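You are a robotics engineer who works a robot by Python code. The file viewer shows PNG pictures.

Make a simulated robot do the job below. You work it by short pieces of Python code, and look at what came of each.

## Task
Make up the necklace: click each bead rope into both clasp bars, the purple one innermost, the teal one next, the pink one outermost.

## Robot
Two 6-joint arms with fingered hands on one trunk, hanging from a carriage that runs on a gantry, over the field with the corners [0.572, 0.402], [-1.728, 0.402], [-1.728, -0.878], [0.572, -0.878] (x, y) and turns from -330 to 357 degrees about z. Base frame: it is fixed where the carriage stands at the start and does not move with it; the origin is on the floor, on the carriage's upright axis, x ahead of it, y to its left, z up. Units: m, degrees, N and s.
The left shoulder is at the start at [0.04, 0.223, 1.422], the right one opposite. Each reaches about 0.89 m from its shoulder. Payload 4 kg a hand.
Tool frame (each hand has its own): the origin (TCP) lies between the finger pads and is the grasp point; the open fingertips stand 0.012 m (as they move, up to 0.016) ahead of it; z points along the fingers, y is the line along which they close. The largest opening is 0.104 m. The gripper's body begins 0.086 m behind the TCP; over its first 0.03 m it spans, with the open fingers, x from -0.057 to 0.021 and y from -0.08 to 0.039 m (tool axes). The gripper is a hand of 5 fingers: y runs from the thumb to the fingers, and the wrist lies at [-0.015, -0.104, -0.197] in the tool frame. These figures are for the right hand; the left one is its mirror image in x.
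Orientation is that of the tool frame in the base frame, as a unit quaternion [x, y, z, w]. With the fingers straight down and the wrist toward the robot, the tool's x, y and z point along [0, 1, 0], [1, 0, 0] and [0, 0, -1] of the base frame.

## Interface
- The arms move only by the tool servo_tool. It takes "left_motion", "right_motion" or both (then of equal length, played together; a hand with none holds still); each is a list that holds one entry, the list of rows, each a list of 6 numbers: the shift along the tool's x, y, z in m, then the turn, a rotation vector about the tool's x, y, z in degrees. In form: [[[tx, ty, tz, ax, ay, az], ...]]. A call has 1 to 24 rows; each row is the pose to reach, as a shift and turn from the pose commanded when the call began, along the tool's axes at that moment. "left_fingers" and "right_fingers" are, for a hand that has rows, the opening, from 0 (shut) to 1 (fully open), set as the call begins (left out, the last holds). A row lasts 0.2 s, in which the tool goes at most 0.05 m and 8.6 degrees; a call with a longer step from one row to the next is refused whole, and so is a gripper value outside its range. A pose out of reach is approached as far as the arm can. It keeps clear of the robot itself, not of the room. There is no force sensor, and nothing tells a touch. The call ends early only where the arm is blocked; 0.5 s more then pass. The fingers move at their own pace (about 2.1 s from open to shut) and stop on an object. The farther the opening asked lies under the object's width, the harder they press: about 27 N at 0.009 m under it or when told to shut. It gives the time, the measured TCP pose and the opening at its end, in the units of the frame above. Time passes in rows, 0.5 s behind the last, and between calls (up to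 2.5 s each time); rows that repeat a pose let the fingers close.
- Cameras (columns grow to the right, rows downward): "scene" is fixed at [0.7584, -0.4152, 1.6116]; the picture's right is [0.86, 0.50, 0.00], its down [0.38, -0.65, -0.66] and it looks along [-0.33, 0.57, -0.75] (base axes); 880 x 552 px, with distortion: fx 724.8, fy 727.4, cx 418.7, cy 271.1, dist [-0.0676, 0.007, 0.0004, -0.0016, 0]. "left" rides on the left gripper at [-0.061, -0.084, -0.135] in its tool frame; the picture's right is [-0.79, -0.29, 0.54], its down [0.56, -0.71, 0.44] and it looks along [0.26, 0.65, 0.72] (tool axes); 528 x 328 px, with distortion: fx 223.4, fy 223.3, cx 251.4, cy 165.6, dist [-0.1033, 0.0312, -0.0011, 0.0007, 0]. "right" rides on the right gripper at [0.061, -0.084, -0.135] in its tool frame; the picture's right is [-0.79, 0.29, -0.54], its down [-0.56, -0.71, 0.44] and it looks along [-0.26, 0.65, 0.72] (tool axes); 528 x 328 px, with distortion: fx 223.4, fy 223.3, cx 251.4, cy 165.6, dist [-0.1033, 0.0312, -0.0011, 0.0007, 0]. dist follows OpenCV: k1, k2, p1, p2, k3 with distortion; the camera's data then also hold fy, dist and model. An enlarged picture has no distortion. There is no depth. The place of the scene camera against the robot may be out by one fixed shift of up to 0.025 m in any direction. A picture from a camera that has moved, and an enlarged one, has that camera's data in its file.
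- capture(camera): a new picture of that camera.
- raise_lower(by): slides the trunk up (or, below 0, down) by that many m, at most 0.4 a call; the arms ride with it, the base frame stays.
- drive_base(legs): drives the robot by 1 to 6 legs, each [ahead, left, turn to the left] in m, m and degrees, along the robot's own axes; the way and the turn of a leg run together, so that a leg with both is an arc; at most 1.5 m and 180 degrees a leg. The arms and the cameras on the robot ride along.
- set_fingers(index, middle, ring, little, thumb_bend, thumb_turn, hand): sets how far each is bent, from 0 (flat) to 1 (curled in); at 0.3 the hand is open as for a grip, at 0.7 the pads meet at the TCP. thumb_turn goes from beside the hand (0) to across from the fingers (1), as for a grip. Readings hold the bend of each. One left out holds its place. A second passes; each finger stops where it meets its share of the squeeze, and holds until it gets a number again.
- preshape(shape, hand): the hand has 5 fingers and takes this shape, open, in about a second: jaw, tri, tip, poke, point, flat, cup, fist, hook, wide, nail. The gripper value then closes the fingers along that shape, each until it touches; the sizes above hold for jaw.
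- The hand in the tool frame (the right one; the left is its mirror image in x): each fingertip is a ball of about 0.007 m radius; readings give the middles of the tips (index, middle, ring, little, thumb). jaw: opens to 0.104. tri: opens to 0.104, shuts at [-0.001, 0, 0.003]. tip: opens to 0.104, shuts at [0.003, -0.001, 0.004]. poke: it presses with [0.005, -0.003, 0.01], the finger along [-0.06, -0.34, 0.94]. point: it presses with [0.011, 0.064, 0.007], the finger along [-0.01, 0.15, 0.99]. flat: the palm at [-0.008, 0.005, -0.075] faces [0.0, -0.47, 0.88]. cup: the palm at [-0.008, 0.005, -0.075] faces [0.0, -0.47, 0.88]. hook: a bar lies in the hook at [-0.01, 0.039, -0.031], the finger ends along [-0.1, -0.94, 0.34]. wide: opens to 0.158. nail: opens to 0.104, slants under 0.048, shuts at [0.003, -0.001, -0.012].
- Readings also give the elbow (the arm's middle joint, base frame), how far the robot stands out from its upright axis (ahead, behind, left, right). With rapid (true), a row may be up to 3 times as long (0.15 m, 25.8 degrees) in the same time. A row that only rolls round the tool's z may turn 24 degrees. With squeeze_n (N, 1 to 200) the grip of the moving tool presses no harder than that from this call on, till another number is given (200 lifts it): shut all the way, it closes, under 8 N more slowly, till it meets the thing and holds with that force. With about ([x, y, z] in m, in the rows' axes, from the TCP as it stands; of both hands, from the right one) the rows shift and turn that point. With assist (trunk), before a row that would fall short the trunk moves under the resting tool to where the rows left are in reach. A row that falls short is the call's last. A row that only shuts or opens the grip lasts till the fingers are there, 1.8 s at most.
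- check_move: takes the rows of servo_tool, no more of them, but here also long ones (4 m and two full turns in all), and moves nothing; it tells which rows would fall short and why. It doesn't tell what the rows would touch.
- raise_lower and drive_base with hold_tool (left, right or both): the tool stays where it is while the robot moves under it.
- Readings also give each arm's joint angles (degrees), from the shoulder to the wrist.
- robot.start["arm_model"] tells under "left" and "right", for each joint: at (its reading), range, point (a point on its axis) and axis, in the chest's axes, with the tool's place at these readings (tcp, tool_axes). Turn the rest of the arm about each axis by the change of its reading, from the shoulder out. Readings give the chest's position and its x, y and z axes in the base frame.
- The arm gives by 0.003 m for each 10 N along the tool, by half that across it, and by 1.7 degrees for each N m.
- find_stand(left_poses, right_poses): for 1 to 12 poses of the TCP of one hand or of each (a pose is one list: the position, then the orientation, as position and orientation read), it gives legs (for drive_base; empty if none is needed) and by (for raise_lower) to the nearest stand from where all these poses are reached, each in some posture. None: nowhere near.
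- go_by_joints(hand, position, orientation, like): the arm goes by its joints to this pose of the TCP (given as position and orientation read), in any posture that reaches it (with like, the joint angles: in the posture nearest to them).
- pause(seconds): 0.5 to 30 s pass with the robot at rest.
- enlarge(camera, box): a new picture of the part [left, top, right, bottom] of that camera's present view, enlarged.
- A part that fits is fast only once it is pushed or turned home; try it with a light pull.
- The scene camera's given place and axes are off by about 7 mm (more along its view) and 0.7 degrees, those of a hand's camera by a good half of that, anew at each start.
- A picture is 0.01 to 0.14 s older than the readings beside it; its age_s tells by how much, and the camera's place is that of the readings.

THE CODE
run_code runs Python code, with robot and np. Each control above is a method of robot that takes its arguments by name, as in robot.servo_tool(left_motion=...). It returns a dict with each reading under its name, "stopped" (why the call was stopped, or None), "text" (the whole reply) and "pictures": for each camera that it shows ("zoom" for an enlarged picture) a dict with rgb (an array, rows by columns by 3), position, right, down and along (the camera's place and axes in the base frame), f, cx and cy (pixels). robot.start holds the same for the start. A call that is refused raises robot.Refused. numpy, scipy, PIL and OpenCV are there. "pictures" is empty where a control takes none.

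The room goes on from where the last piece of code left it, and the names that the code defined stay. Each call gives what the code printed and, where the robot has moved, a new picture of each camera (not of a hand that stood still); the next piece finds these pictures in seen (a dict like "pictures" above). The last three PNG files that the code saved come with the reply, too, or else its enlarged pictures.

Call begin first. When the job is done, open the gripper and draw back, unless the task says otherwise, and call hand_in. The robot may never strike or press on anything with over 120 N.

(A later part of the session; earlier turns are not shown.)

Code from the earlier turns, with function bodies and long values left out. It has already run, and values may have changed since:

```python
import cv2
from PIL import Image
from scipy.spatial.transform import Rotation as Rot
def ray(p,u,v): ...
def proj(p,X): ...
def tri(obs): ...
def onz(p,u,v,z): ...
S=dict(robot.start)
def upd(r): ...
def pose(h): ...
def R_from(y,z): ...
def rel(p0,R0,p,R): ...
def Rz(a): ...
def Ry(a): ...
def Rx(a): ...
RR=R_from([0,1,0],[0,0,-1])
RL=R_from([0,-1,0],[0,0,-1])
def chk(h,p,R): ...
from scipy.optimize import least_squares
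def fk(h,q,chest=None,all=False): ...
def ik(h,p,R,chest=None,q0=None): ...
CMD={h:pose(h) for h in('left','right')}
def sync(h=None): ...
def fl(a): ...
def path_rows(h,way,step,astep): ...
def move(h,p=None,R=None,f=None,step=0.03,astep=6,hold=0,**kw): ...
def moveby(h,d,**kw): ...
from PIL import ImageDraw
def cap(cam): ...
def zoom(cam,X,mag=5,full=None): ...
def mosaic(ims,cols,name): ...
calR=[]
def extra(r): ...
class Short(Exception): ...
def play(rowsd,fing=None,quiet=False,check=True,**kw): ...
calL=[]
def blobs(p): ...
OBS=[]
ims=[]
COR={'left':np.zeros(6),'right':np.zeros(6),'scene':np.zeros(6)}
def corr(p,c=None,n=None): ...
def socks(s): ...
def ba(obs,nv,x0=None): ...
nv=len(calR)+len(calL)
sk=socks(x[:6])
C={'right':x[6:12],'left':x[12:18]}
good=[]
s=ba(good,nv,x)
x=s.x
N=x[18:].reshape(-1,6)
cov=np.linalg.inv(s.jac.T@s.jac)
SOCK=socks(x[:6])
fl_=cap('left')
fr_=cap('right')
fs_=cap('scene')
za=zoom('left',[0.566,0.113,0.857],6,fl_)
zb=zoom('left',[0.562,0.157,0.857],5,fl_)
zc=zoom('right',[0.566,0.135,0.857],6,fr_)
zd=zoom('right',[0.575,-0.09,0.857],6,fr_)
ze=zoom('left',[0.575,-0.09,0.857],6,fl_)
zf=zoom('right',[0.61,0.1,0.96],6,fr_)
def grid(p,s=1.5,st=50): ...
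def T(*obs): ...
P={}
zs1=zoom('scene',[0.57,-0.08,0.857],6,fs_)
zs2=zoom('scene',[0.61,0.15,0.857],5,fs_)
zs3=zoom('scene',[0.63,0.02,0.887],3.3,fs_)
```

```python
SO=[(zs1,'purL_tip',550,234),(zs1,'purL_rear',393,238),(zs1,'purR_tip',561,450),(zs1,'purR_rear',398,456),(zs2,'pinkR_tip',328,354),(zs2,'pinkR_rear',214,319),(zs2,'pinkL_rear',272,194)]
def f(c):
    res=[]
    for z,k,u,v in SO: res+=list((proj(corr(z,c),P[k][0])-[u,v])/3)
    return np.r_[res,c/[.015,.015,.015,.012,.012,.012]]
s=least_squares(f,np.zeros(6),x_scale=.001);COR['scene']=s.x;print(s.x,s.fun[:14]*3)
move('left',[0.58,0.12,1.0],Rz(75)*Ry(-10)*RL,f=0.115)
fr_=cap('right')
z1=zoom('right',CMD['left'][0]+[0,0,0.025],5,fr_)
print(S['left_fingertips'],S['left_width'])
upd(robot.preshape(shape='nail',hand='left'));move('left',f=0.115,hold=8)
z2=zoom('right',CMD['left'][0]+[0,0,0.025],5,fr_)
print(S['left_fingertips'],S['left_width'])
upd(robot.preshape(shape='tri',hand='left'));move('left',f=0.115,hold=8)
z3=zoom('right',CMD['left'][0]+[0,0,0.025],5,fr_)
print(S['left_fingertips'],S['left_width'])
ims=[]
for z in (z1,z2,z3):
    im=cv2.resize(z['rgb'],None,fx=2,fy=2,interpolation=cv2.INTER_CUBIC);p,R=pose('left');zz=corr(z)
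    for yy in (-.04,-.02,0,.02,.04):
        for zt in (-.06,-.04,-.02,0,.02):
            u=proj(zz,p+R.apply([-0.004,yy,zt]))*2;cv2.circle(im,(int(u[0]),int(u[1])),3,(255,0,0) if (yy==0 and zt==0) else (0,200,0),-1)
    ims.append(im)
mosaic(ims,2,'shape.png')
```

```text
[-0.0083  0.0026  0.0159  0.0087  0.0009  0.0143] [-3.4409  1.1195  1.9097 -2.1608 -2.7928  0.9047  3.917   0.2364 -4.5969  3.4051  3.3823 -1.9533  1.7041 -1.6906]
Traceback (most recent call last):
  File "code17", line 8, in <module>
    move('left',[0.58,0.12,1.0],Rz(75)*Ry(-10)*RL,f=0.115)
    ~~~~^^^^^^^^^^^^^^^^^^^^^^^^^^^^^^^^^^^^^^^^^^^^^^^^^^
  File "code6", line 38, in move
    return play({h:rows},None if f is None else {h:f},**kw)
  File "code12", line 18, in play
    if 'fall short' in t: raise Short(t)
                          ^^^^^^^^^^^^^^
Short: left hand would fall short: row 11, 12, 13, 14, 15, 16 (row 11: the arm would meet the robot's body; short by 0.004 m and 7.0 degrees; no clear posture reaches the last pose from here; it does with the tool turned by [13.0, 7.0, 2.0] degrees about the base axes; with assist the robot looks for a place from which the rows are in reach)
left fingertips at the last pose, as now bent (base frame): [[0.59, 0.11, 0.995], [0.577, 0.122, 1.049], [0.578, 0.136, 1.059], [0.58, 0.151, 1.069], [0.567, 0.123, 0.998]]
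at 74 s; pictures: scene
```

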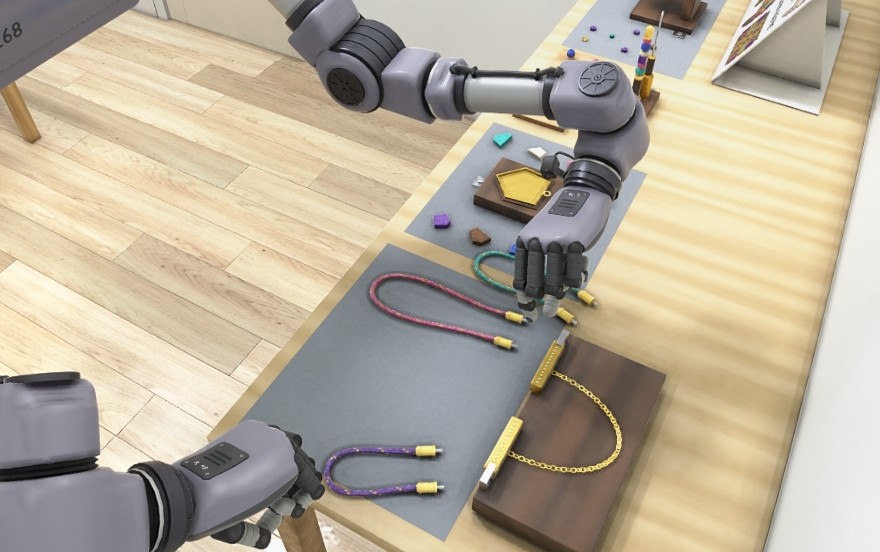

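```python
move('left',[0.62,0.2,1.0],Rz(72)*RL,f=0.115)
move('right',[0.58,-0.12,0.99],Rx(30)*Ry(-10)*RR)
fr_=cap('right')
z1=zoom('right',CMD['left'][0]+[0,0,0.025],5,fr_)
print(S['left_fingertips'],S['left_width'])
upd(robot.preshape(shape='nail',hand='left'));move('left',f=0.115,hold=8)
z2=zoom('right',CMD['left'][0]+[0,0,0.025],5,fr_)
print(S['left_fingertips'],S['left_width'])
upd(robot.preshape(shape='tip',hand='left'));move('left',f=0.25,hold=8)
z3=zoom('right',CMD['left'][0]+[0,0,0.025],5,fr_)
print(S['left_fingertips'],S['left_width'])
ims=[]
for z in (z1,z2,z3):
    im=cv2.resize(z['rgb'],None,fx=1.7,fy=1.7,interpolation=cv2.INTER_CUBIC);p,R=pose('left');zz=corr(z)
    for yy in (-.04,-.02,0,.02,.04):
        for zt in (-.06,-.04,-.02,0,.02):
            u=proj(zz,p+R.apply([-0.004,yy,zt]))*1.7;cv2.circle(im,(int(u[0]),int(u[1])),3,(255,0,0) if (yy==0 and zt==0) else (0,200,0),-1)
    ims.append(im)
mosaic(ims,2,'shape.png')
```

```text
left at [0.6209 0.1968 1.0011] err mm [ 0.9 -3.2  1.1] deg [ 0.16 -0.03 -0.39] w 0.0122
right at [ 0.58  -0.121  0.989] err mm [ 0. -1. -1.] deg [-0.33  0.16 -0.04] w 0.012
[[-0.0072, 0.012, 0.0037], [0.0094, -0.0042, -0.0475], [0.026, -0.0073, -0.0551], [0.0417, -0.0089, -0.0617], [-0.0005, -0.0139, 0.0033]] 0.0122
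left at [0.6208 0.1968 1.0009] err mm [ 0.8 -3.2  0.9] deg [ 0.32 -0.05 -0.55] w 0.0106
[[-0.0073, 0.0116, -0.0107], [0.0094, -0.0042, -0.0475], [0.0258, -0.007, -0.0554], [0.0417, -0.0089, -0.0617], [-0.0013, -0.0134, -0.0135]] 0.0106
left at [0.6208 0.1968 1.001 ] err mm [ 0.8 -3.2  1. ] deg [ 0.32 -0.05 -0.55] w 0.0267
[[-0.0068, 0.0193, 0.0047], [0.0094, -0.0042, -0.0475], [0.0258, -0.007, -0.0554], [0.0417, -0.0089, -0.0617], [0.0001, -0.0206, 0.0036]] 0.0267
at 88 s; pictures: scene, right, left, shape.png
```

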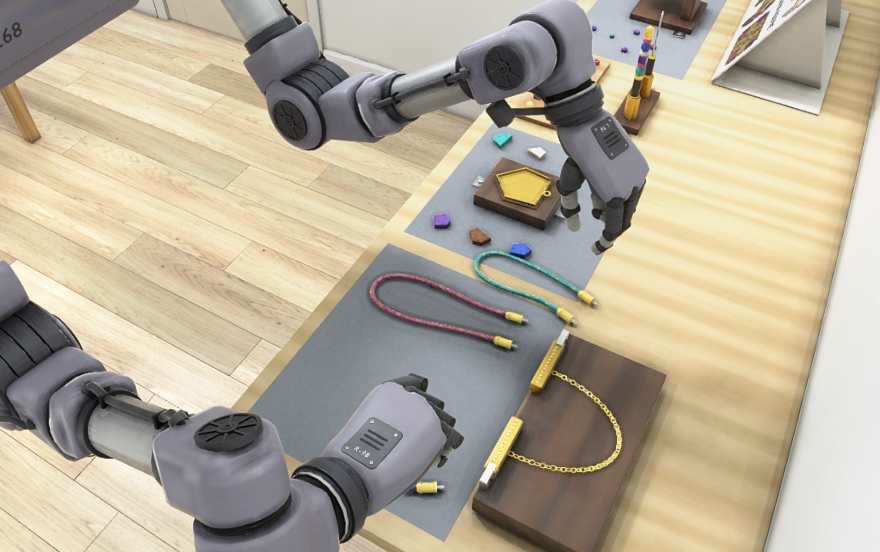

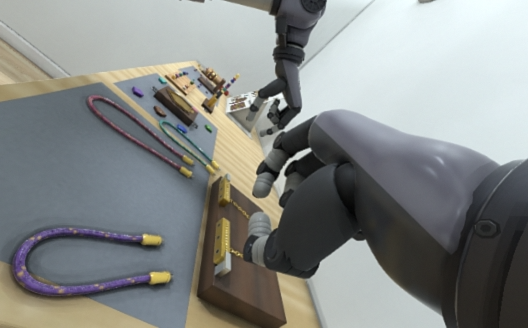

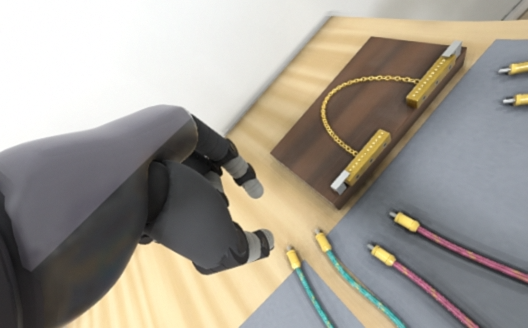

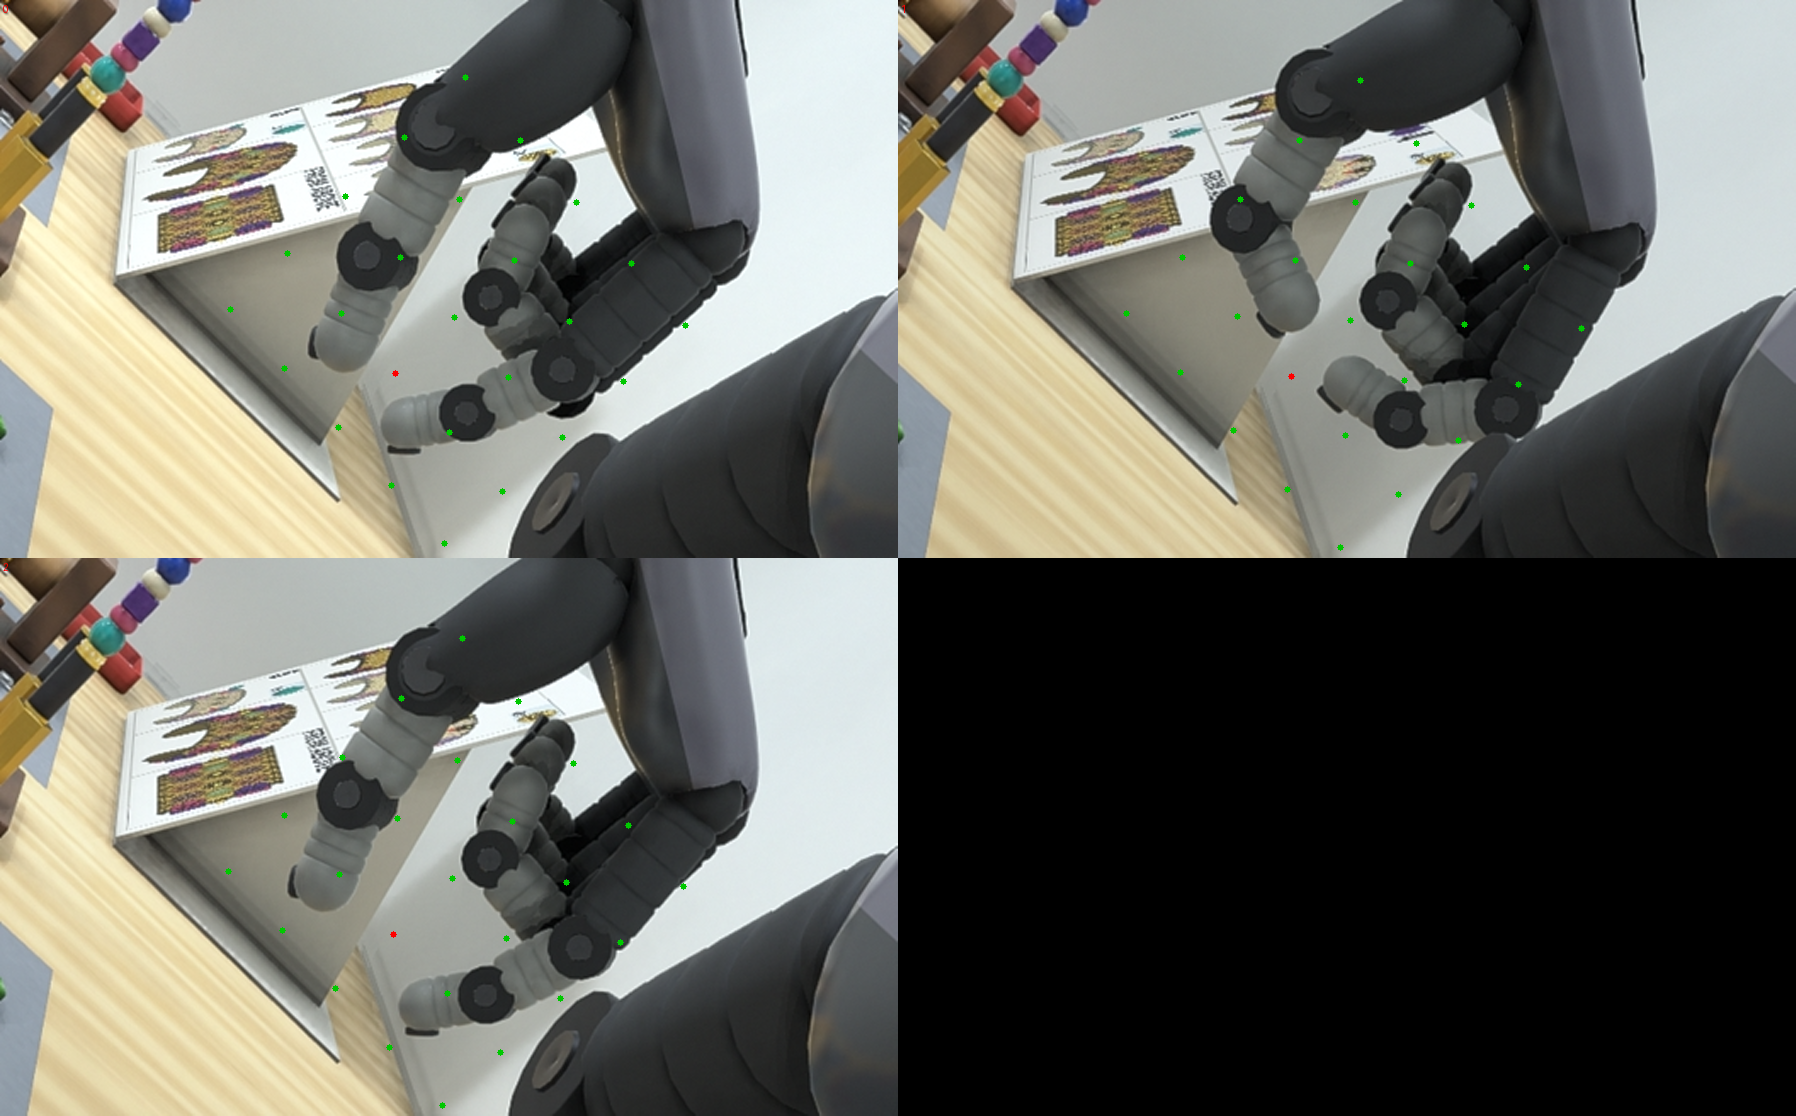

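```python
def ft(h):
    t=np.array(S[h+'_fingertips'])*1000;return 'idx %s thumb %s bend %s w %.1f'%(t[0].round(1),t[4].round(1),S[h+'_bend'],S[h+'_width']*1000)
for tt in (1.0,0.95,0.9,0.85,0.8):
    r=upd(robot.set_fingers(hand='left',index=0.655,thumb_bend=0.655,thumb_turn=tt));print(tt,ft('left'),extra(r))
for b in (0.55,0.6,0.63,0.66,0.68):
    r=upd(robot.set_fingers(hand='left',index=b,thumb_bend=b,thumb_turn=0.9));print(b,ft('left'),extra(r))
print(S['left_shape'],S['left_fingertips'])
```

```text
1.0 idx [-7.3 13.3  4. ] thumb [ -0.3 -14.8   3.2] bend [0.65, 0.93, 0.95, 0.96, 0.65, 1.0] w 13.9 []
0.95 idx [-7.3 13.3  4. ] thumb [ -6.4 -14.9   2.7] bend [0.65, 0.93, 0.95, 0.96, 0.65, 0.97] w 13.5 []
0.9 idx [-7.3 13.3  4. ] thumb [-12.8 -16.3   2. ] bend [0.65, 0.93, 0.95, 0.96, 0.65, 0.92] w 15.2 []
0.85 idx [-7.3 13.3  4. ] thumb [-19.3 -16.1   3.2] bend [0.65, 0.93, 0.95, 0.96, 0.66, 0.87] w 16.9 []
0.8 idx [-7.3 13.3  4. ] thumb [-25.7 -17.    2.5] bend [0.65, 0.93, 0.95, 0.96, 0.64, 0.82] w 20.7 []
0.55 idx [-8.8 25.9  4.1] thumb [-14.1 -29.2   3.2] bend [0.55, 0.93, 0.95, 0.96, 0.56, 0.91] w 40.9 []
0.6 idx [-7.1 19.7  3.2] thumb [-12.4 -23.5   2.3] bend [0.59, 0.93, 0.95, 0.96, 0.6, 0.92] w 28.7 []
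0.63 idx [-7.3 16.6  4. ] thumb [-12.7 -19.2   2.7] bend [0.62, 0.93, 0.95, 0.96, 0.63, 0.92] w 21.1 []
0.66 idx [-6.7 12.9  4.3] thumb [-13.4 -15.2   3.1] bend [0.65, 0.93, 0.95, 0.96, 0.66, 0.92] w 13.6 []
0.68 idx [-6.   9.9  4. ] thumb [-12.7 -11.8   3.3] bend [0.68, 0.93, 0.95, 0.96, 0.68, 0.92] w 8.4 []
fingers [[-0.006, 0.0099, 0.004], [0.0094, -0.0042, -0.0475], [0.0258, -0.007, -0.0554], [0.0417, -0.0089, -0.0617], [-0.0127, -0.0118, 0.0033]]
at 97 s; pictures: scene, left
```

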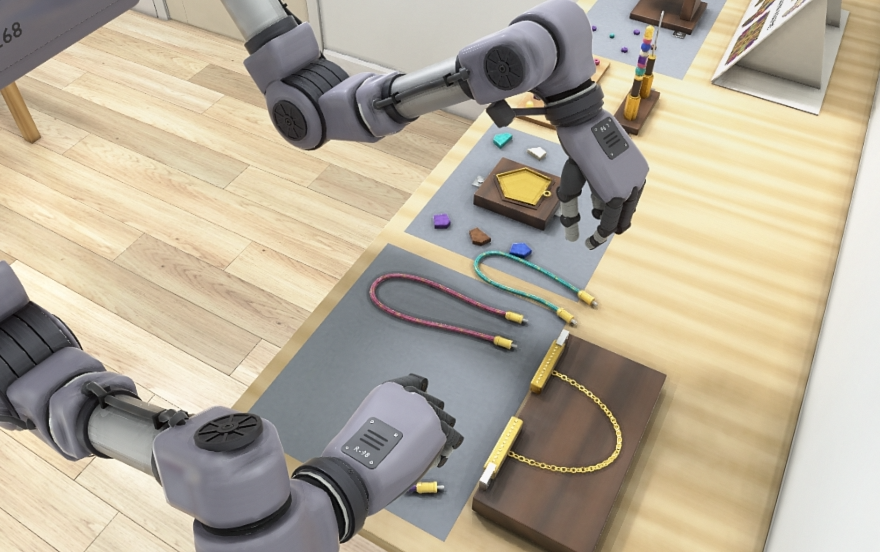

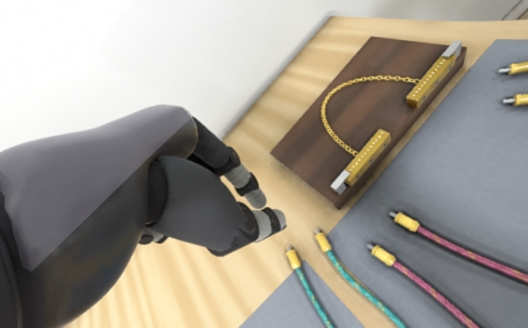

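```python
upd(robot.set_fingers(hand='left',index=0.6,thumb_bend=0.6,thumb_turn=0.945));print(ft('left'))
upd(robot.preshape(shape='tip',hand='right'));move('right',f=0.25,hold=6,quiet=True)
upd(robot.set_fingers(hand='right',index=0.6,thumb_bend=0.6,thumb_turn=0.945));print(ft('right'))
G={'right':np.array([0.007,-0.001,0.0035]),'left':np.array([-0.007,-0.001,0.0035])}
def ori(h,yaw=0,roll=0,tilt=15):
    return Rz(yaw)*Rx(roll if h=='right' else -roll)*Ry(-tilt)*(RR if h=='right' else RL)
def tcp_for(h,g,R): return np.array(g)-R.apply(G[h])
def chk2(h,g,R):
    p0,R0=CMD[h];p=tcp_for(h,g,R)
    t=robot.check_move(**{h+'_motion':[[fl(rel(p0,R0,p,R))]]})['text'].split('\n')[0]
    return t[:170],ik(h,p,R)
for h,g,y,ro,t in [('right',[0.554,-0.068,0.858],30,0,15),('right',[0.577,-0.106,0.858],30,0,15),('right',[0.6,0.058,0.887],0,15,15),('right',[0.6,0.058,0.887],0,30,15),('right',[0.6,-0.014,0.887],0,0,15),('right',[0.6,-0.038,0.887],0,30,15),('left',[0.554,-0.068,0.858],30,0,15),('left',[0.6,0.058,0.887],0,0,15),('left',[0.6,0.082,0.887],0,30,15),('left',[0.63,0.235,0.858],-15,0,15),('left',[0.62,0.19,0.858],-15,0,15),('right',[0.62,0.19,0.858],-15,0,15),('right',[0.565,0.11,0.858],5,0,15)]:
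    print(h,g,y,ro,t,chk2(h,g,ori(h,y,ro,t)))
```

```text
idx [-7.5 20.9  4.3] thumb [ -6.3 -21.8   2.8] bend [0.6, 0.93, 0.95, 0.96, 0.6, 0.96] w 26.9
idx [ 7.1 19.9  4.2] thumb [  6.6 -22.1   4. ] bend [0.6, 0.93, 0.95, 0.96, 0.6, 0.96] w 27.1
right [0.554, -0.068, 0.858] 30 0 15 ('every row is in reach', (array([  35.3,  -11.1,    0. ,   64.4,   31. , -101.7, -112.3]), 0.0))
right [0.577, -0.106, 0.858] 30 0 15 ('every row is in reach', (array([  40.3,   -6.4,    0. ,   56.5,   35. , -100.2, -115.3]), 0.0))
right [0.6, 0.058, 0.887] 0 15 15 ("right hand would fall short: row 1 (row 1: the arm would meet the robot's body; short by 0.018 m and 1.0 degrees; another posture of the arm reaches the last pose; with a", (array([ 34.9, -19.2,   0. ,  62.7,  33.6, -76.7, -86.5]), 0.0))
right [0.6, 0.058, 0.887] 0 30 15 ('every row is in reach', (array([ 34.2, -12.8,   0. ,  59.7,  55.4, -73.9, -92.3]), 0.0))
right [0.6, -0.014, 0.887] 0 0 15 ("right hand would fall short: row 1 (row 1: the arm would meet the robot's body; short by 0.009 m and 2.0 degrees; another posture of the arm reaches the last pose; with a", (array([ 34.6, -18.5,   0. ,  67.6,  19.4, -84.5, -85.5]), 0.0))
right [0.6, -0.038, 0.887] 0 30 15 ('every row is in reach', (array([ 32.7,  -2.3,   0. ,  64.2,  64.6, -79.8, -92.2]), 0.0))
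left [0.554, -0.068, 0.858] 30 0 15 ("left hand would fall short: row 1 (row 1: the arm would meet the robot's body; short by 0.234 m and 34.0 degrees; the last pose is in reach with the trunk moved by 0.15 m", (array([ 26.1, -23. ,   0. ,  69.1,  15.8, -69. , -64.4]), 6.338))
left [0.6, 0.058, 0.887] 0 0 15 ('every row is in reach', (array([ 33.7, -13.6,   0. ,  71. ,  24.1, -87.6, -86.4]), 0.0))
left [0.6, 0.082, 0.887] 0 30 15 ('every row is in reach', (array([ 33. ,   2.7,   0. ,  63.8,  69.3, -81.8, -93.3]), 0.0))
left [0.63, 0.235, 0.858] -15 0 15 ('every row is in reach', (array([  52.3,    6.7,    0. ,   34.1,   43.6,  -88.4, -117.4]), 0.0))
left [0.62, 0.19, 0.858] -15 0 15 ('every row is in reach', (array([  45.5,    2.7,    0. ,   47.5,   41.4,  -90.9, -110.5]), 0.0))
right [0.62, 0.19, 0.858] -15 0 15 ("right hand would fall short: row 1 (row 1: the arm would meet the robot's body; short by 0.191 m and 20.0 degrees; no clear posture reaches the last pose from here; with ", (array([ 63.2, -23. ,   0. ,   2. ,  49.5, -39.2, -96.8]), 7.598))
right [0.565, 0.11, 0.858] 5 0 15 ("right hand would fall short: row 1 (row 1: the arm would meet the robot's body; short by 0.12 m and 14.0 degrees; the last pose is in reach with the trunk moved by 0.05 m", (array([ 43.1, -23. ,   0. ,  42.1,  27.3, -73.3, -92.2]), 3.973))
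at 103 s; pictures: scene, right, left
```

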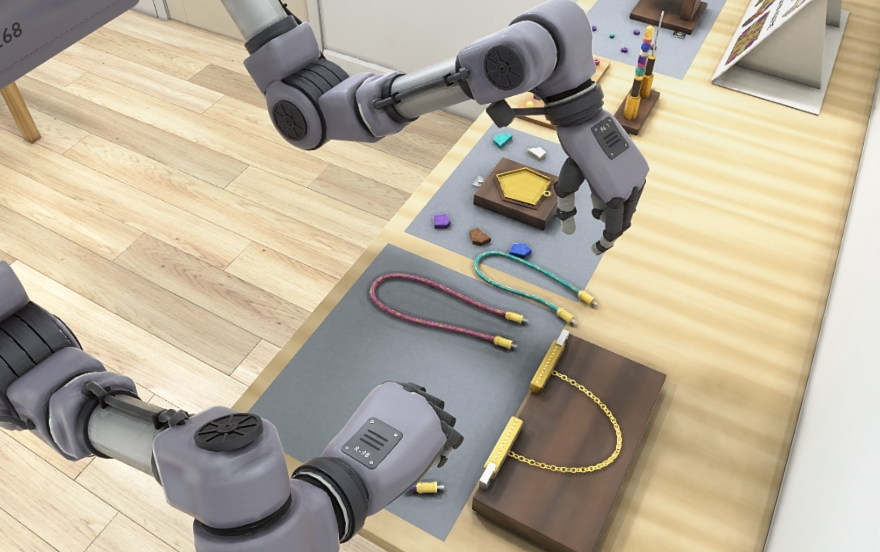

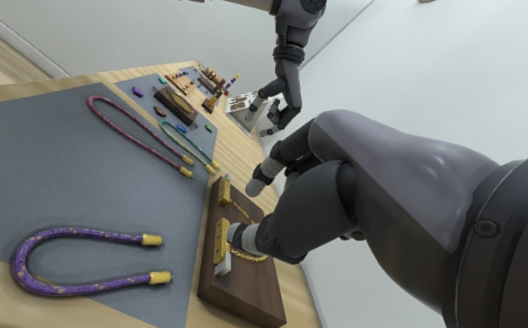

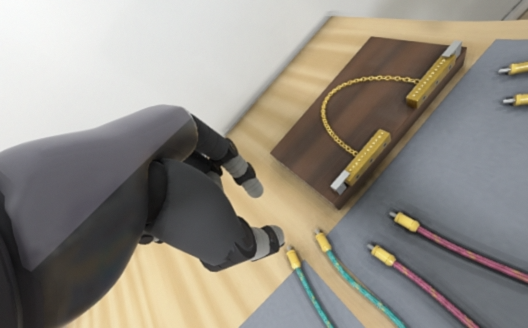

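```python
from scipy.ndimage import map_coordinates,gaussian_filter
from scipy.spatial import ConvexHull
PROF=[[(0,1.4),(0.8,2),(8,2)],[(8,6),(10.7,6)],[(10.7,5.5),(24.2,5.5)],[(24.2,6),(26.5,6),(30,4.2)]]
def axis(yaw,pit): return np.array([np.cos(yaw)*np.cos(pit),np.sin(yaw)*np.cos(pit),np.sin(pit)])
def capframe(x):
    a=axis(x[3],x[4]);b=np.cross([0,0,1],a);b/=np.linalg.norm(b);return np.c_[a,b,np.cross(a,b)]
def projN(p,X):
    X=np.asarray(X)-p['position'];z=X@p['along'];return np.c_[p['cx']+p['f']*(X@p['right'])/z,p['cy']+p['f']*(X@p['down'])/z]
def capsil(p,x,sp=4):
    M=capframe(x);th=np.linspace(0,2*np.pi,48,endpoint=False);H=[]
    for sec in PROF:
        L=np.concatenate([np.c_[np.full(48,-s),r*np.cos(th),r*np.sin(th)] for s,r in sec])/1000
        U=projN(p,x[:3]+L@M.T);v=ConvexHull(U).vertices;H.append((L[v],U[v]))
    out=[]
    for i,(L,U) in enumerate(H):
        acc=0
        for j in range(len(U)):
            k=(j+1)%len(U);e=U[k]-U[j];l=np.linalg.norm(e)
            if l<1e-6: continue
            n=np.array([e[1],-e[0]])/l;t=acc
            while t<l:
                u=U[j]+e*t/l
                if all(cv2.pointPolygonTest(H[m][1].astype(np.float32),(float(u[0]),float(u[1])),True)<-1 for m in range(len(H)) if m!=i):
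                    out.append((i,L[j]+(L[k]-L[j])*t/l,u,n))
                t+=sp
            acc=t-l
    return out
def overlay(z,x,s=2,col=(255,0,0),marks=(),pts=None):
    p=corr(z);im=cv2.resize(z['rgb'],None,fx=s,fy=s,interpolation=cv2.INTER_CUBIC)
    def d(u,c,r): 
        if abs(u).max()<5000: cv2.circle(im,(int((u[0]+.5)*s),int((u[1]+.5)*s)),r,c,-1)
    if x is not None:
        for i,L,u,n in capsil(p,x,5): d(u,col,1)
    for X in marks: d(proj(p,X),(0,255,0),3)
    for u in (pts if pts is not None else []): d(u,(0,0,255),2)
    return im
def fitcap(zs,x0,rads=(2.0,1.2,0.7,0.5),prior=None,verbose=True,shift=False):
    x=np.array(x0,float);ps=[corr(z) for z in zs];sh=np.zeros((len(zs),2))
    ims=[gaussian_filter(z['rgb'].astype(float),(0.8,0.8,0)) for z in zs]
    for rad in rads:
        D=[]
        for vi,(p,im) in enumerate(zip(ps,ims)):
            sc=p['f']/((x[:3]-p['position'])@p['along'])/1000;K=max(3,int(rad*sc));ts=np.arange(-K-2,K+2.01,.5)
            for i,L,u,n in capsil(p,x,3):
                u=u+sh[vi]*sc
                if L[0]<-0.0293: continue
                q=u+ts[:,None]*n
                if q[:,0].min()<0 or q[:,1].min()<0 or q[:,0].max()>im.shape[1]-1 or q[:,1].max()>im.shape[0]-1: continue
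                c=np.stack([map_coordinates(im[...,k],[q[:,1],q[:,0]],order=1) for k in range(3)],1)
                if i>0:
                    g=(c[:,0]-c[:,2])/(c[:,0]+20)*200;gr=g[:-6]-g[6:]
                    gr=np.where(g[:-6]>55,gr,0);thr=30
                else:
                    gr=np.linalg.norm(c[:-6]-c[6:],axis=1);thr=22
                w=np.exp(-.5*(ts[3:-3]/K)**2);j=int(np.argmax(gr*w))
                if gr[j]<thr or j==0 or j==len(gr)-1: continue
                D.append((vi,L,u+ts[3+j]*n,n,sc,i))
        vis=np.array([d[0] for d in D]);Ls=np.array([d[1] for d in D]);Us=np.array([d[2] for d in D]);Ns=np.array([d[3] for d in D]);SC=np.array([d[4] for d in D])
        def f(y):
            X=y[:3]+Ls@capframe(y).T;res=np.zeros(len(D));s2=y[5:].reshape(-1,2)
            for vi,p in enumerate(ps):
                m=vis==vi
                if m.any(): res[m]=((projN(p,X[m])+s2[vi]*SC[m][:,None]-Us[m])*Ns[m]).sum(1)/SC[m]
            pr=(y[:5]-np.array(x0))/(np.array(prior) if prior is not None else np.array([.02,.02,.02,.5,.5]))
            return np.r_[res/0.12,pr,y[5:]/(1.0 if shift else 0.01)]
        s=least_squares(f,np.r_[x,sh.ravel()],loss='cauchy',x_scale=np.r_[.001,.001,.001,.03,.03,np.ones(sh.size)]);x=s.x[:5];sh=s.x[5:].reshape(-1,2)
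    if verbose: print('tip',x[:3],'yaw %.1f pitch %.1f'%tuple(np.degrees(x[3:5])),'n',[int((vis==v).sum()) for v in range(len(ps))],'med mm %.2f'%np.median(abs(s.fun[:len(D)])*.12),'shift',sh.round(2).tolist() if shift else '')
    fitcap.pts=[Us[vis==v] for v in range(len(ps))]
    return x
def x_from(tip,rear):
    d=np.array(tip)-rear;return np.r_[tip,np.arctan2(d[1],d[0]),np.arctan2(d[2],np.hypot(d[0],d[1]))]
def crop(im,u,w=600,h=460):
    H,W=im.shape[:2];a=int(np.clip(u[0]-w/2,0,max(0,W-w)));b=int(np.clip(u[1]-h/2,0,max(0,H-h)));return im[b:b+h,a:a+w]
def show(zs,x,name='fit.png',marks=(),pts=True):
    ims=[]
    for k,z in enumerate(zs):
        p=corr(z);c=x[:3]-0.012*axis(x[3],x[4]);sc=p['f']/((c-p['position'])@p['along'])/1000;s=min(4,11/sc)
        ims.append(crop(overlay(z,x,s,marks=marks,pts=fitcap.pts[k] if pts else None),proj(p,c)*s))
    mosaic(ims,min(3,len(ims)),name)
xp=x_from(P['purL_tip'][0],P['purL_rear'][0])
move('left',[0.60,0.14,0.95],ori('left',0,20,20))
R=ori('right',30,0,15);g=xp[:3]-0.021*axis(xp[3],0)
move('right',tcp_for('right',g+[0,0,0.04],R),R,hold=2)
zs=[zoom(c,g,6) for c in('right','left','scene')]
xp=fitcap(zs,xp,shift=True);show(zs,xp)
```

```text
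left at [0.6026 0.1395 0.9495] err mm [ 2.6 -0.5 -0.5] deg [ 0.3  -0.27 -0.27] w 0.0271
right at [ 0.5552 -0.0663  0.8999] err mm [-0.5 -0.2 -0.4] deg [-0.02 -0.23 -0.1 ] w 0.027
tip [ 0.57   -0.0589  0.8396] yaw 30.4 pitch -0.0 n [95, 83, 70] med mm 0.09 shift [[8.91, -1.77], [-11.83, -9.67], [0.11, -7.79]]
at 107 s; pictures: scene, right, left, fit.png
```

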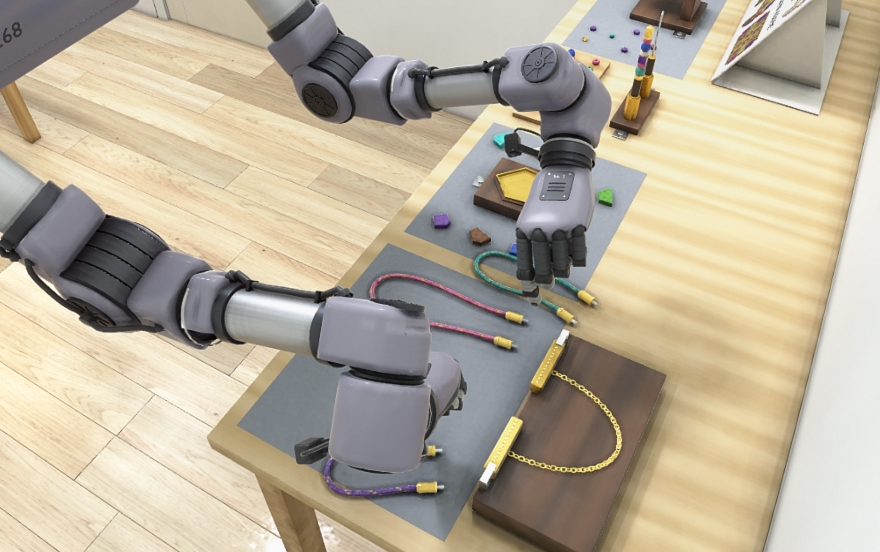

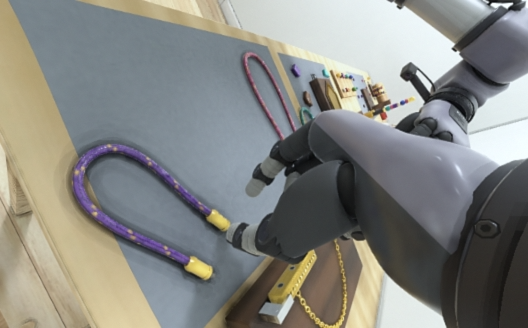

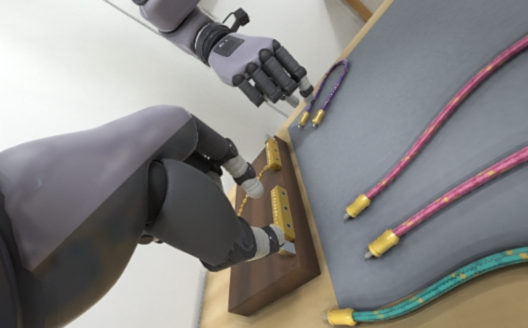

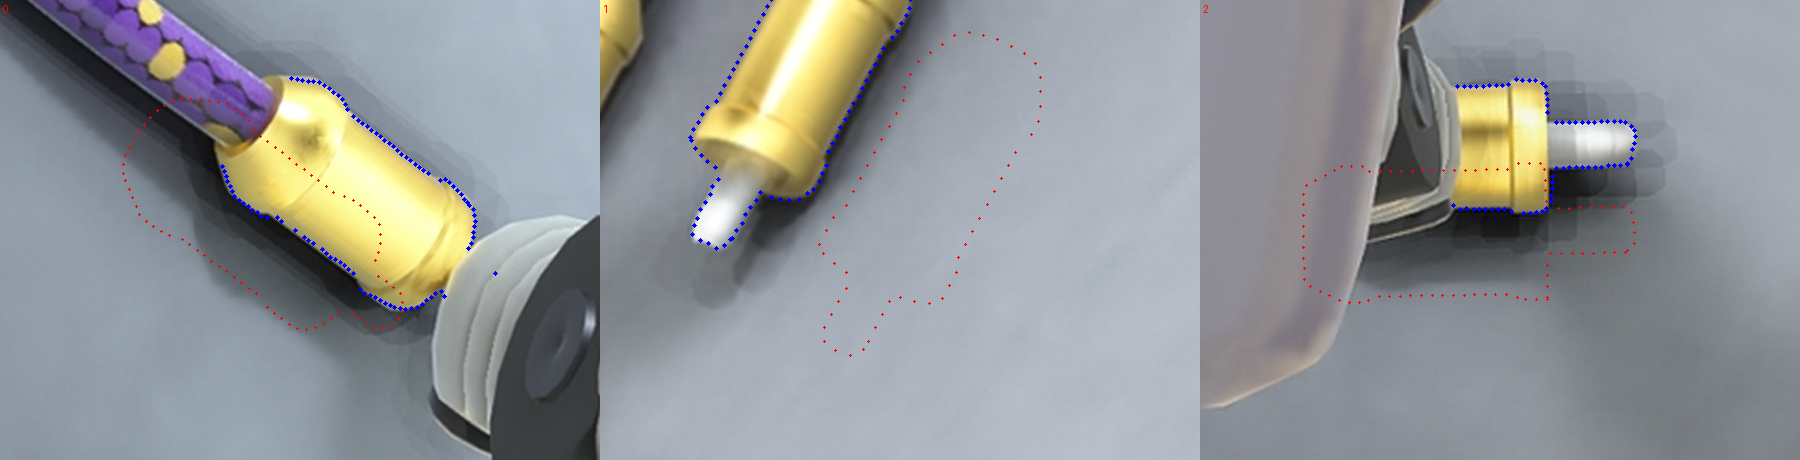

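```python
def fitcap(zs,x0,rads=(2.0,1.2,0.7,0.5),prior=None,verbose=True,shift=0.5):
    x=np.array(x0,float);ps=[corr(z) for z in zs];sh=np.zeros((len(zs),2));dr=0
    ims=[gaussian_filter(z['rgb'].astype(float),(0.8,0.8,0)) for z in zs]
    for rad in rads:
        D=[]
        for vi,(p,im) in enumerate(zip(ps,ims)):
            sc=p['f']/((x[:3]-p['position'])@p['along'])/1000;K=max(3,int(rad*sc));ts=np.arange(-K-2,K+2.01,.5)
            for i,L,u,n in capsil(p,x,3):
                u=u+sh[vi]*sc
                if L[0]<-0.0293: continue
                q=u+ts[:,None]*n
                if q[:,0].min()<0 or q[:,1].min()<0 or q[:,0].max()>im.shape[1]-1 or q[:,1].max()>im.shape[0]-1: continue
                c=np.stack([map_coordinates(im[...,k],[q[:,1],q[:,0]],order=1) for k in range(3)],1)
                if i>0:
                    g=(c[:,0]-c[:,2]);gr=g[:-6]-g[6:]
                    gr=np.where(g[:-6]>35,gr,0);thr=25
                else:
                    gr=np.linalg.norm(c[:-6]-c[6:],axis=1);thr=22
                w=np.exp(-.5*(ts[3:-3]/K)**2);j=int(np.argmax(gr*w))
                if gr[j]<thr or j==0 or j==len(gr)-1: continue
                D.append((vi,L,u+ts[3+j]*n,n,sc,i))
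        vis=np.array([d[0] for d in D]);Ls=np.array([d[1] for d in D]);Us=np.array([d[2] for d in D]);Ns=np.array([d[3] for d in D]);SC=np.array([d[4] for d in D])
        def raw(y):
            X=y[:3]+Ls@capframe(y).T;res=np.zeros(len(D));s2=y[6:].reshape(-1,2)
            for vi,p in enumerate(ps):
                m=vis==vi
                if m.any(): res[m]=((projN(p,X[m])+s2[vi]*SC[m][:,None]-Us[m])*Ns[m]).sum(1)/SC[m]
            return res+y[5]
        def f(y):
            r=raw(y)/max(0.15,rad*.25);r=np.sign(r)*np.sqrt(np.log1p(r*r))*0.6
            pr=(y[:5]-np.array(x0))/(np.array(prior) if prior is not None else np.array([.01,.01,.01,.5,.5]))
            return np.r_[r,pr,y[5]/.1,y[6:]/shift]
        s=least_squares(f,np.r_[x,dr,sh.ravel()],x_scale=np.r_[.001,.001,.001,.03,.03,1,np.ones(sh.size)]);x=s.x[:5];dr=s.x[5];sh=s.x[6:].reshape(-1,2)
    if verbose: print('tip',x[:3],'yaw %.1f pitch %.1f'%tuple(np.degrees(x[3:5])),'n',[int((vis==v).sum()) for v in range(len(ps))],'med mm %.2f dr %.2f'%(np.median(abs(raw(s.x))),dr),'shift',sh.round(2).tolist())
    fitcap.pts=[Us[vis==v] for v in range(len(ps))];fitcap.sh=sh
    return x
xp=fitcap(zs,x_from(P['purL_tip'][0],P['purL_rear'][0]));show(zs,xp)
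```

```text
tip [ 0.5695 -0.0596  0.8555] yaw 30.6 pitch 0.3 n [103, 83, 73] med mm 0.05 dr -0.23 shift [[-1.04, 0.04], [-0.4, -0.63], [0.91, -0.48]]
at 107 s; pictures: fit.png
```

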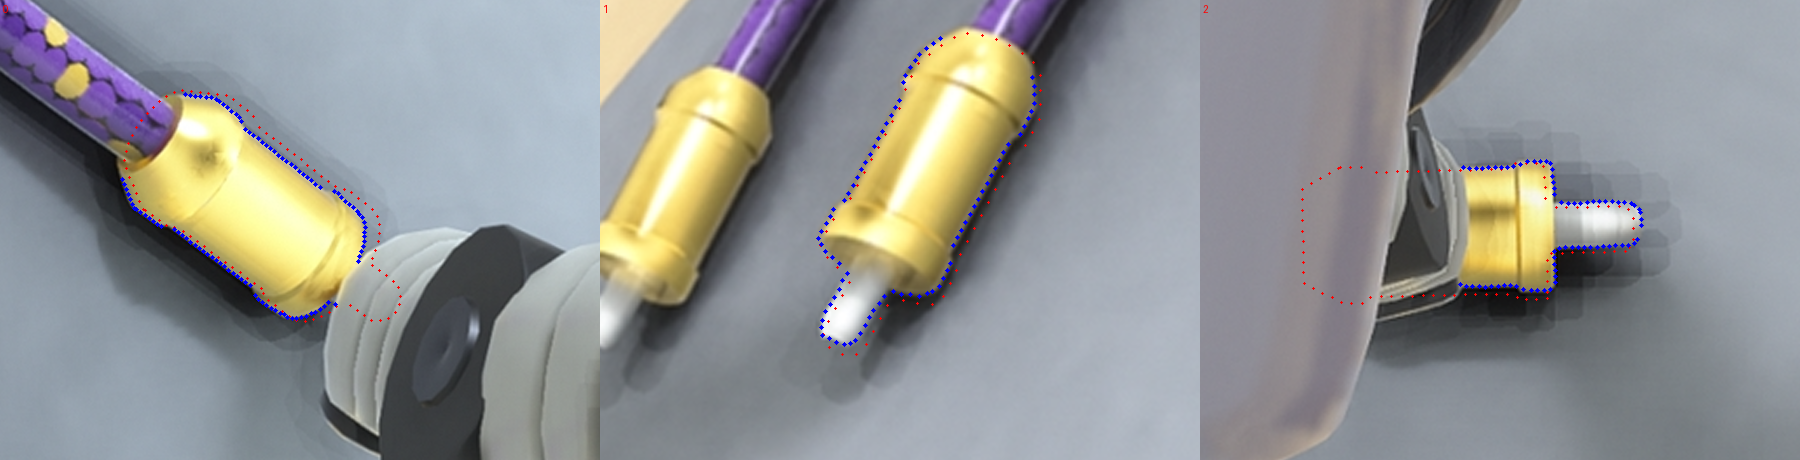

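```python
upd(robot.set_fingers(hand='right',index=0.615,thumb_bend=0.62,thumb_turn=0.945));print(ft('right'))
R=ori('right',30.5,0,15);g=xp[:3]-0.021*axis(xp[3],0);g[2]=0.861
move('right',tcp_for('right',g,R),R,step=0.01,hold=2,squeeze_n=15)
print(ft('right'))
def tips(h):
    p,R=pose(h);t=np.array(S[h+'_fingertips']);return p+R.apply(t[0]),p+R.apply(t[4])
print(tips('right'),g)
zs=[zoom(c,g,6) for c in('right','left','scene')]
x2=fitcap(zs,xp);show(zs,x2,marks=tips('right'))
```

```text
idx [ 7.1 18.9  3.8] thumb [  6.3 -18.5   4.1] bend [0.6, 0.93, 0.95, 0.96, 0.62, 0.96] w 23.6
right at [ 0.5541 -0.0682  0.8644] err mm [-1.9 -1.7 -1.8] deg [-0.07 -0.26 -0.13] w 0.0235
idx [ 7.1 18.9  3.8] thumb [  6.3 -18.5   4.1] bend [0.6, 0.93, 0.95, 0.96, 0.62, 0.96] w 23.5
(array([ 0.5395, -0.0549,  0.8588]), array([ 0.5591, -0.0867,  0.8589])) [ 0.5514 -0.0703  0.861 ]
tip [ 0.5691 -0.059   0.8557] yaw 30.0 pitch 0.2 n [95, 73, 46] med mm 0.07 dr -0.17 shift [[-0.67, -0.76], [-0.59, -0.52], [0.9, 0.29]]
at 110 s; pictures: scene, right, fit.png
```

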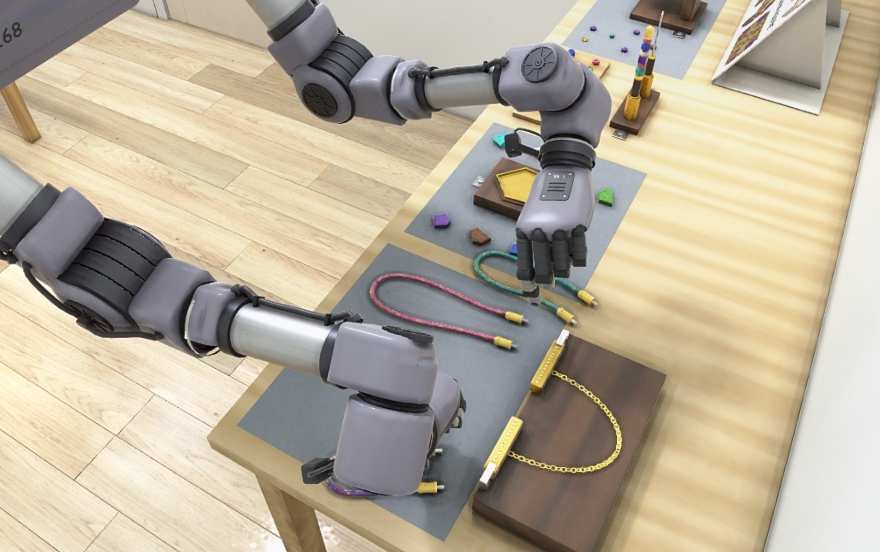

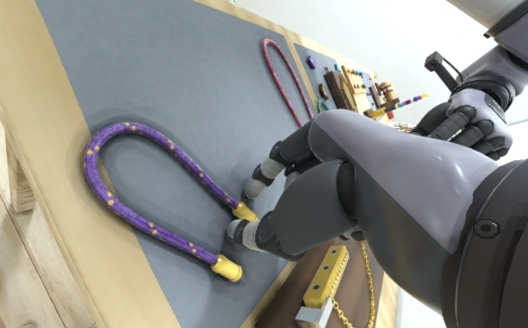

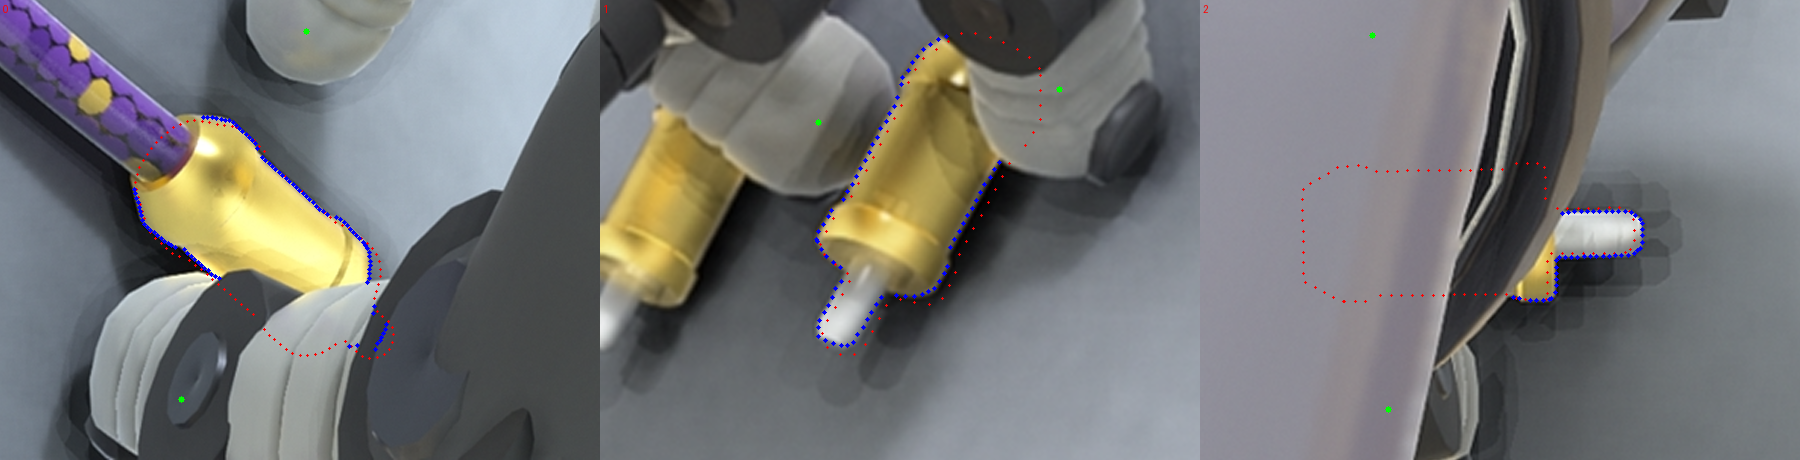

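```python
moveby('right',0.0015*axis(xp[3],0)+[0,0,-0.001],hold=1)
print(tips('right'))
r=upd(robot.set_fingers(hand='right',index=0.65,thumb_bend=0.655));print(ft('right'),extra(r))
r=upd(robot.set_fingers(hand='right',index=0.70,thumb_bend=0.705));print(ft('right'),extra(r))
zs=[zoom(c,g,6) for c in('right','left','scene')]
x2=fitcap(zs[:2],xp);show(zs[:2],x2,marks=tips('right'));print(tips('right'))
```

```text
right at [ 0.5571 -0.065   0.8646] err mm [-0.1  0.7 -0.6] deg [ 0.03 -0.23 -0.11] w 0.0235
(array([ 0.5425, -0.0517,  0.859 ]), array([ 0.5621, -0.0847,  0.8592]))
idx [ 6.5 13.9  3.3] thumb [  7.6 -13.6   4.1] bend [0.66, 0.93, 0.95, 0.96, 0.67, 0.96] w 12.6 []
idx [ 6.5 10.1  5.3] thumb [  9.9 -12.7   2.8] bend [0.66, 0.93, 0.95, 0.96, 0.67, 0.95] w 8.8 []
tip [ 0.5698 -0.0592  0.8558] yaw 30.4 pitch 0.0 n [44, 53] med mm 0.07 dr -0.17 shift [[0.22, 0.31], [0.26, -0.29]]
(array([ 0.5476, -0.0586,  0.8589]), array([ 0.5558, -0.0802,  0.8604]))
at 113 s; pictures: scene, right, fit.png
```

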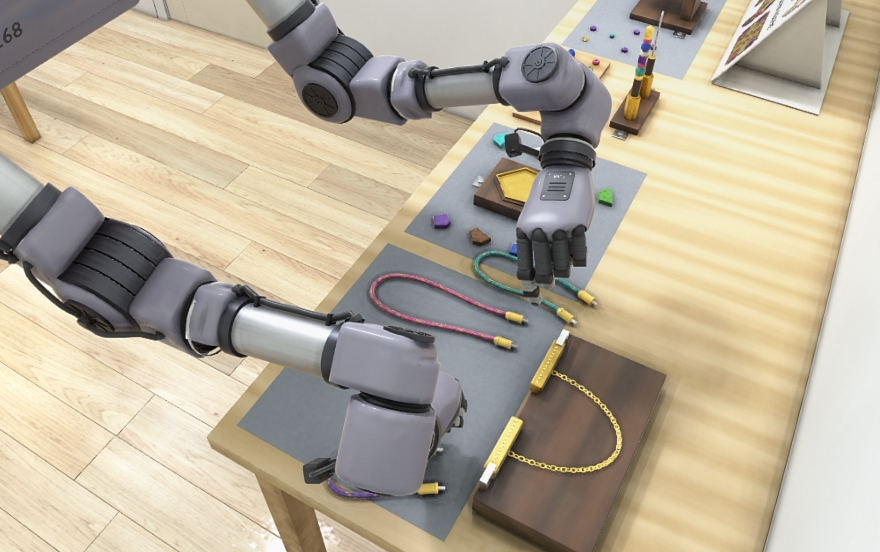

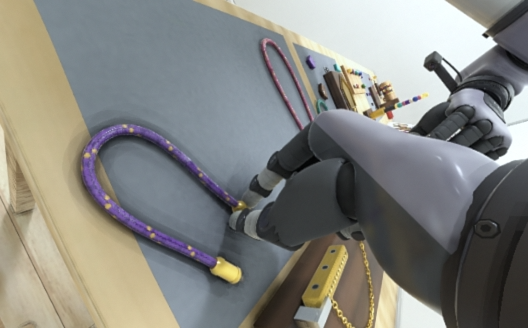

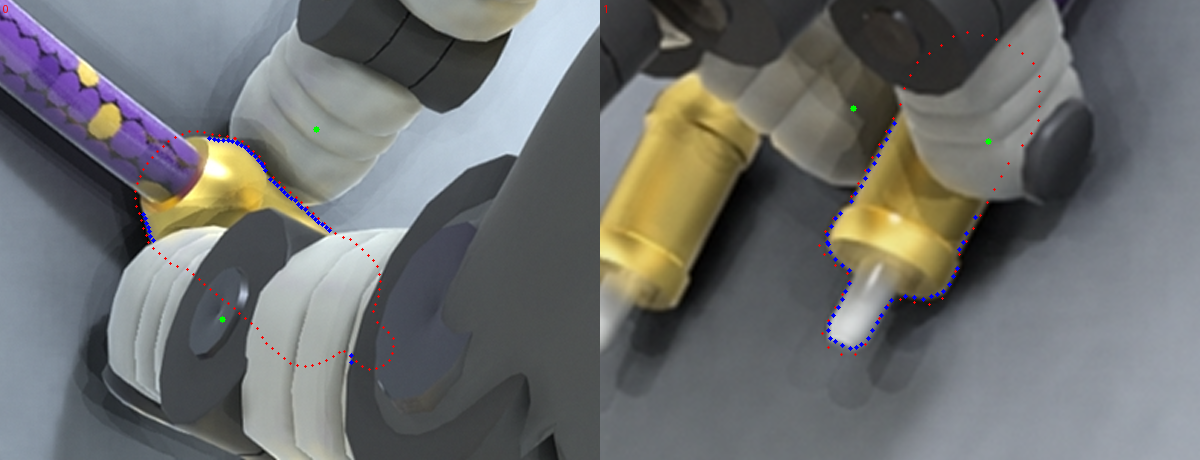

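```python
def cap2tool(h,x,cmd=True):
    p,R=CMD[h] if cmd else pose(h);return R.inv().apply(x[:3]-p),R.inv().apply(axis(x[3],x[4]))
def tool2cap(h,t,cmd=True):
    p,R=CMD[h] if cmd else pose(h);tip=p+R.apply(t[0]);return x_from(tip,tip-R.apply(t[1]))
held=cap2tool('right',x2);print(held)
moveby('right',[0,0,0.032],step=0.008,hold=1);print(ft('right'))
x0=tool2cap('right',held);zs=[zoom(c,x0[:3]-0.012*axis(*x0[3:]),6) for c in('right','left','scene')]
x2=fitcap(zs[:2],x0);show(zs[:2],x2,marks=tips('right'));print(cap2tool('right',x2))
```

```text
(array([-0.0112, -0.0008,  0.0127]), array([-0.966 , -0.0023,  0.2583]))
right at [ 0.5563 -0.0666  0.8967] err mm [-0.9 -0.9 -0.5] deg [-0.2  -0.17 -0.25] w 0.0001
idx [6.  5.2 4.2] thumb [ 7.  -9.   4.1] bend [0.7, 0.93, 0.95, 0.96, 0.7, 0.97] w 0.1
tip [ 0.5698 -0.0573  0.8853] yaw 45.6 pitch -6.6 n [8, 16] med mm 0.12 dr 0.03 shift [[-0.02, -0.02], [-0.03, 0.02]]
(array([-0.0115,  0.0009,  0.0154]), array([-0.8965,  0.2584,  0.3599]))
at 114 s; pictures: scene, right, fit.png
```

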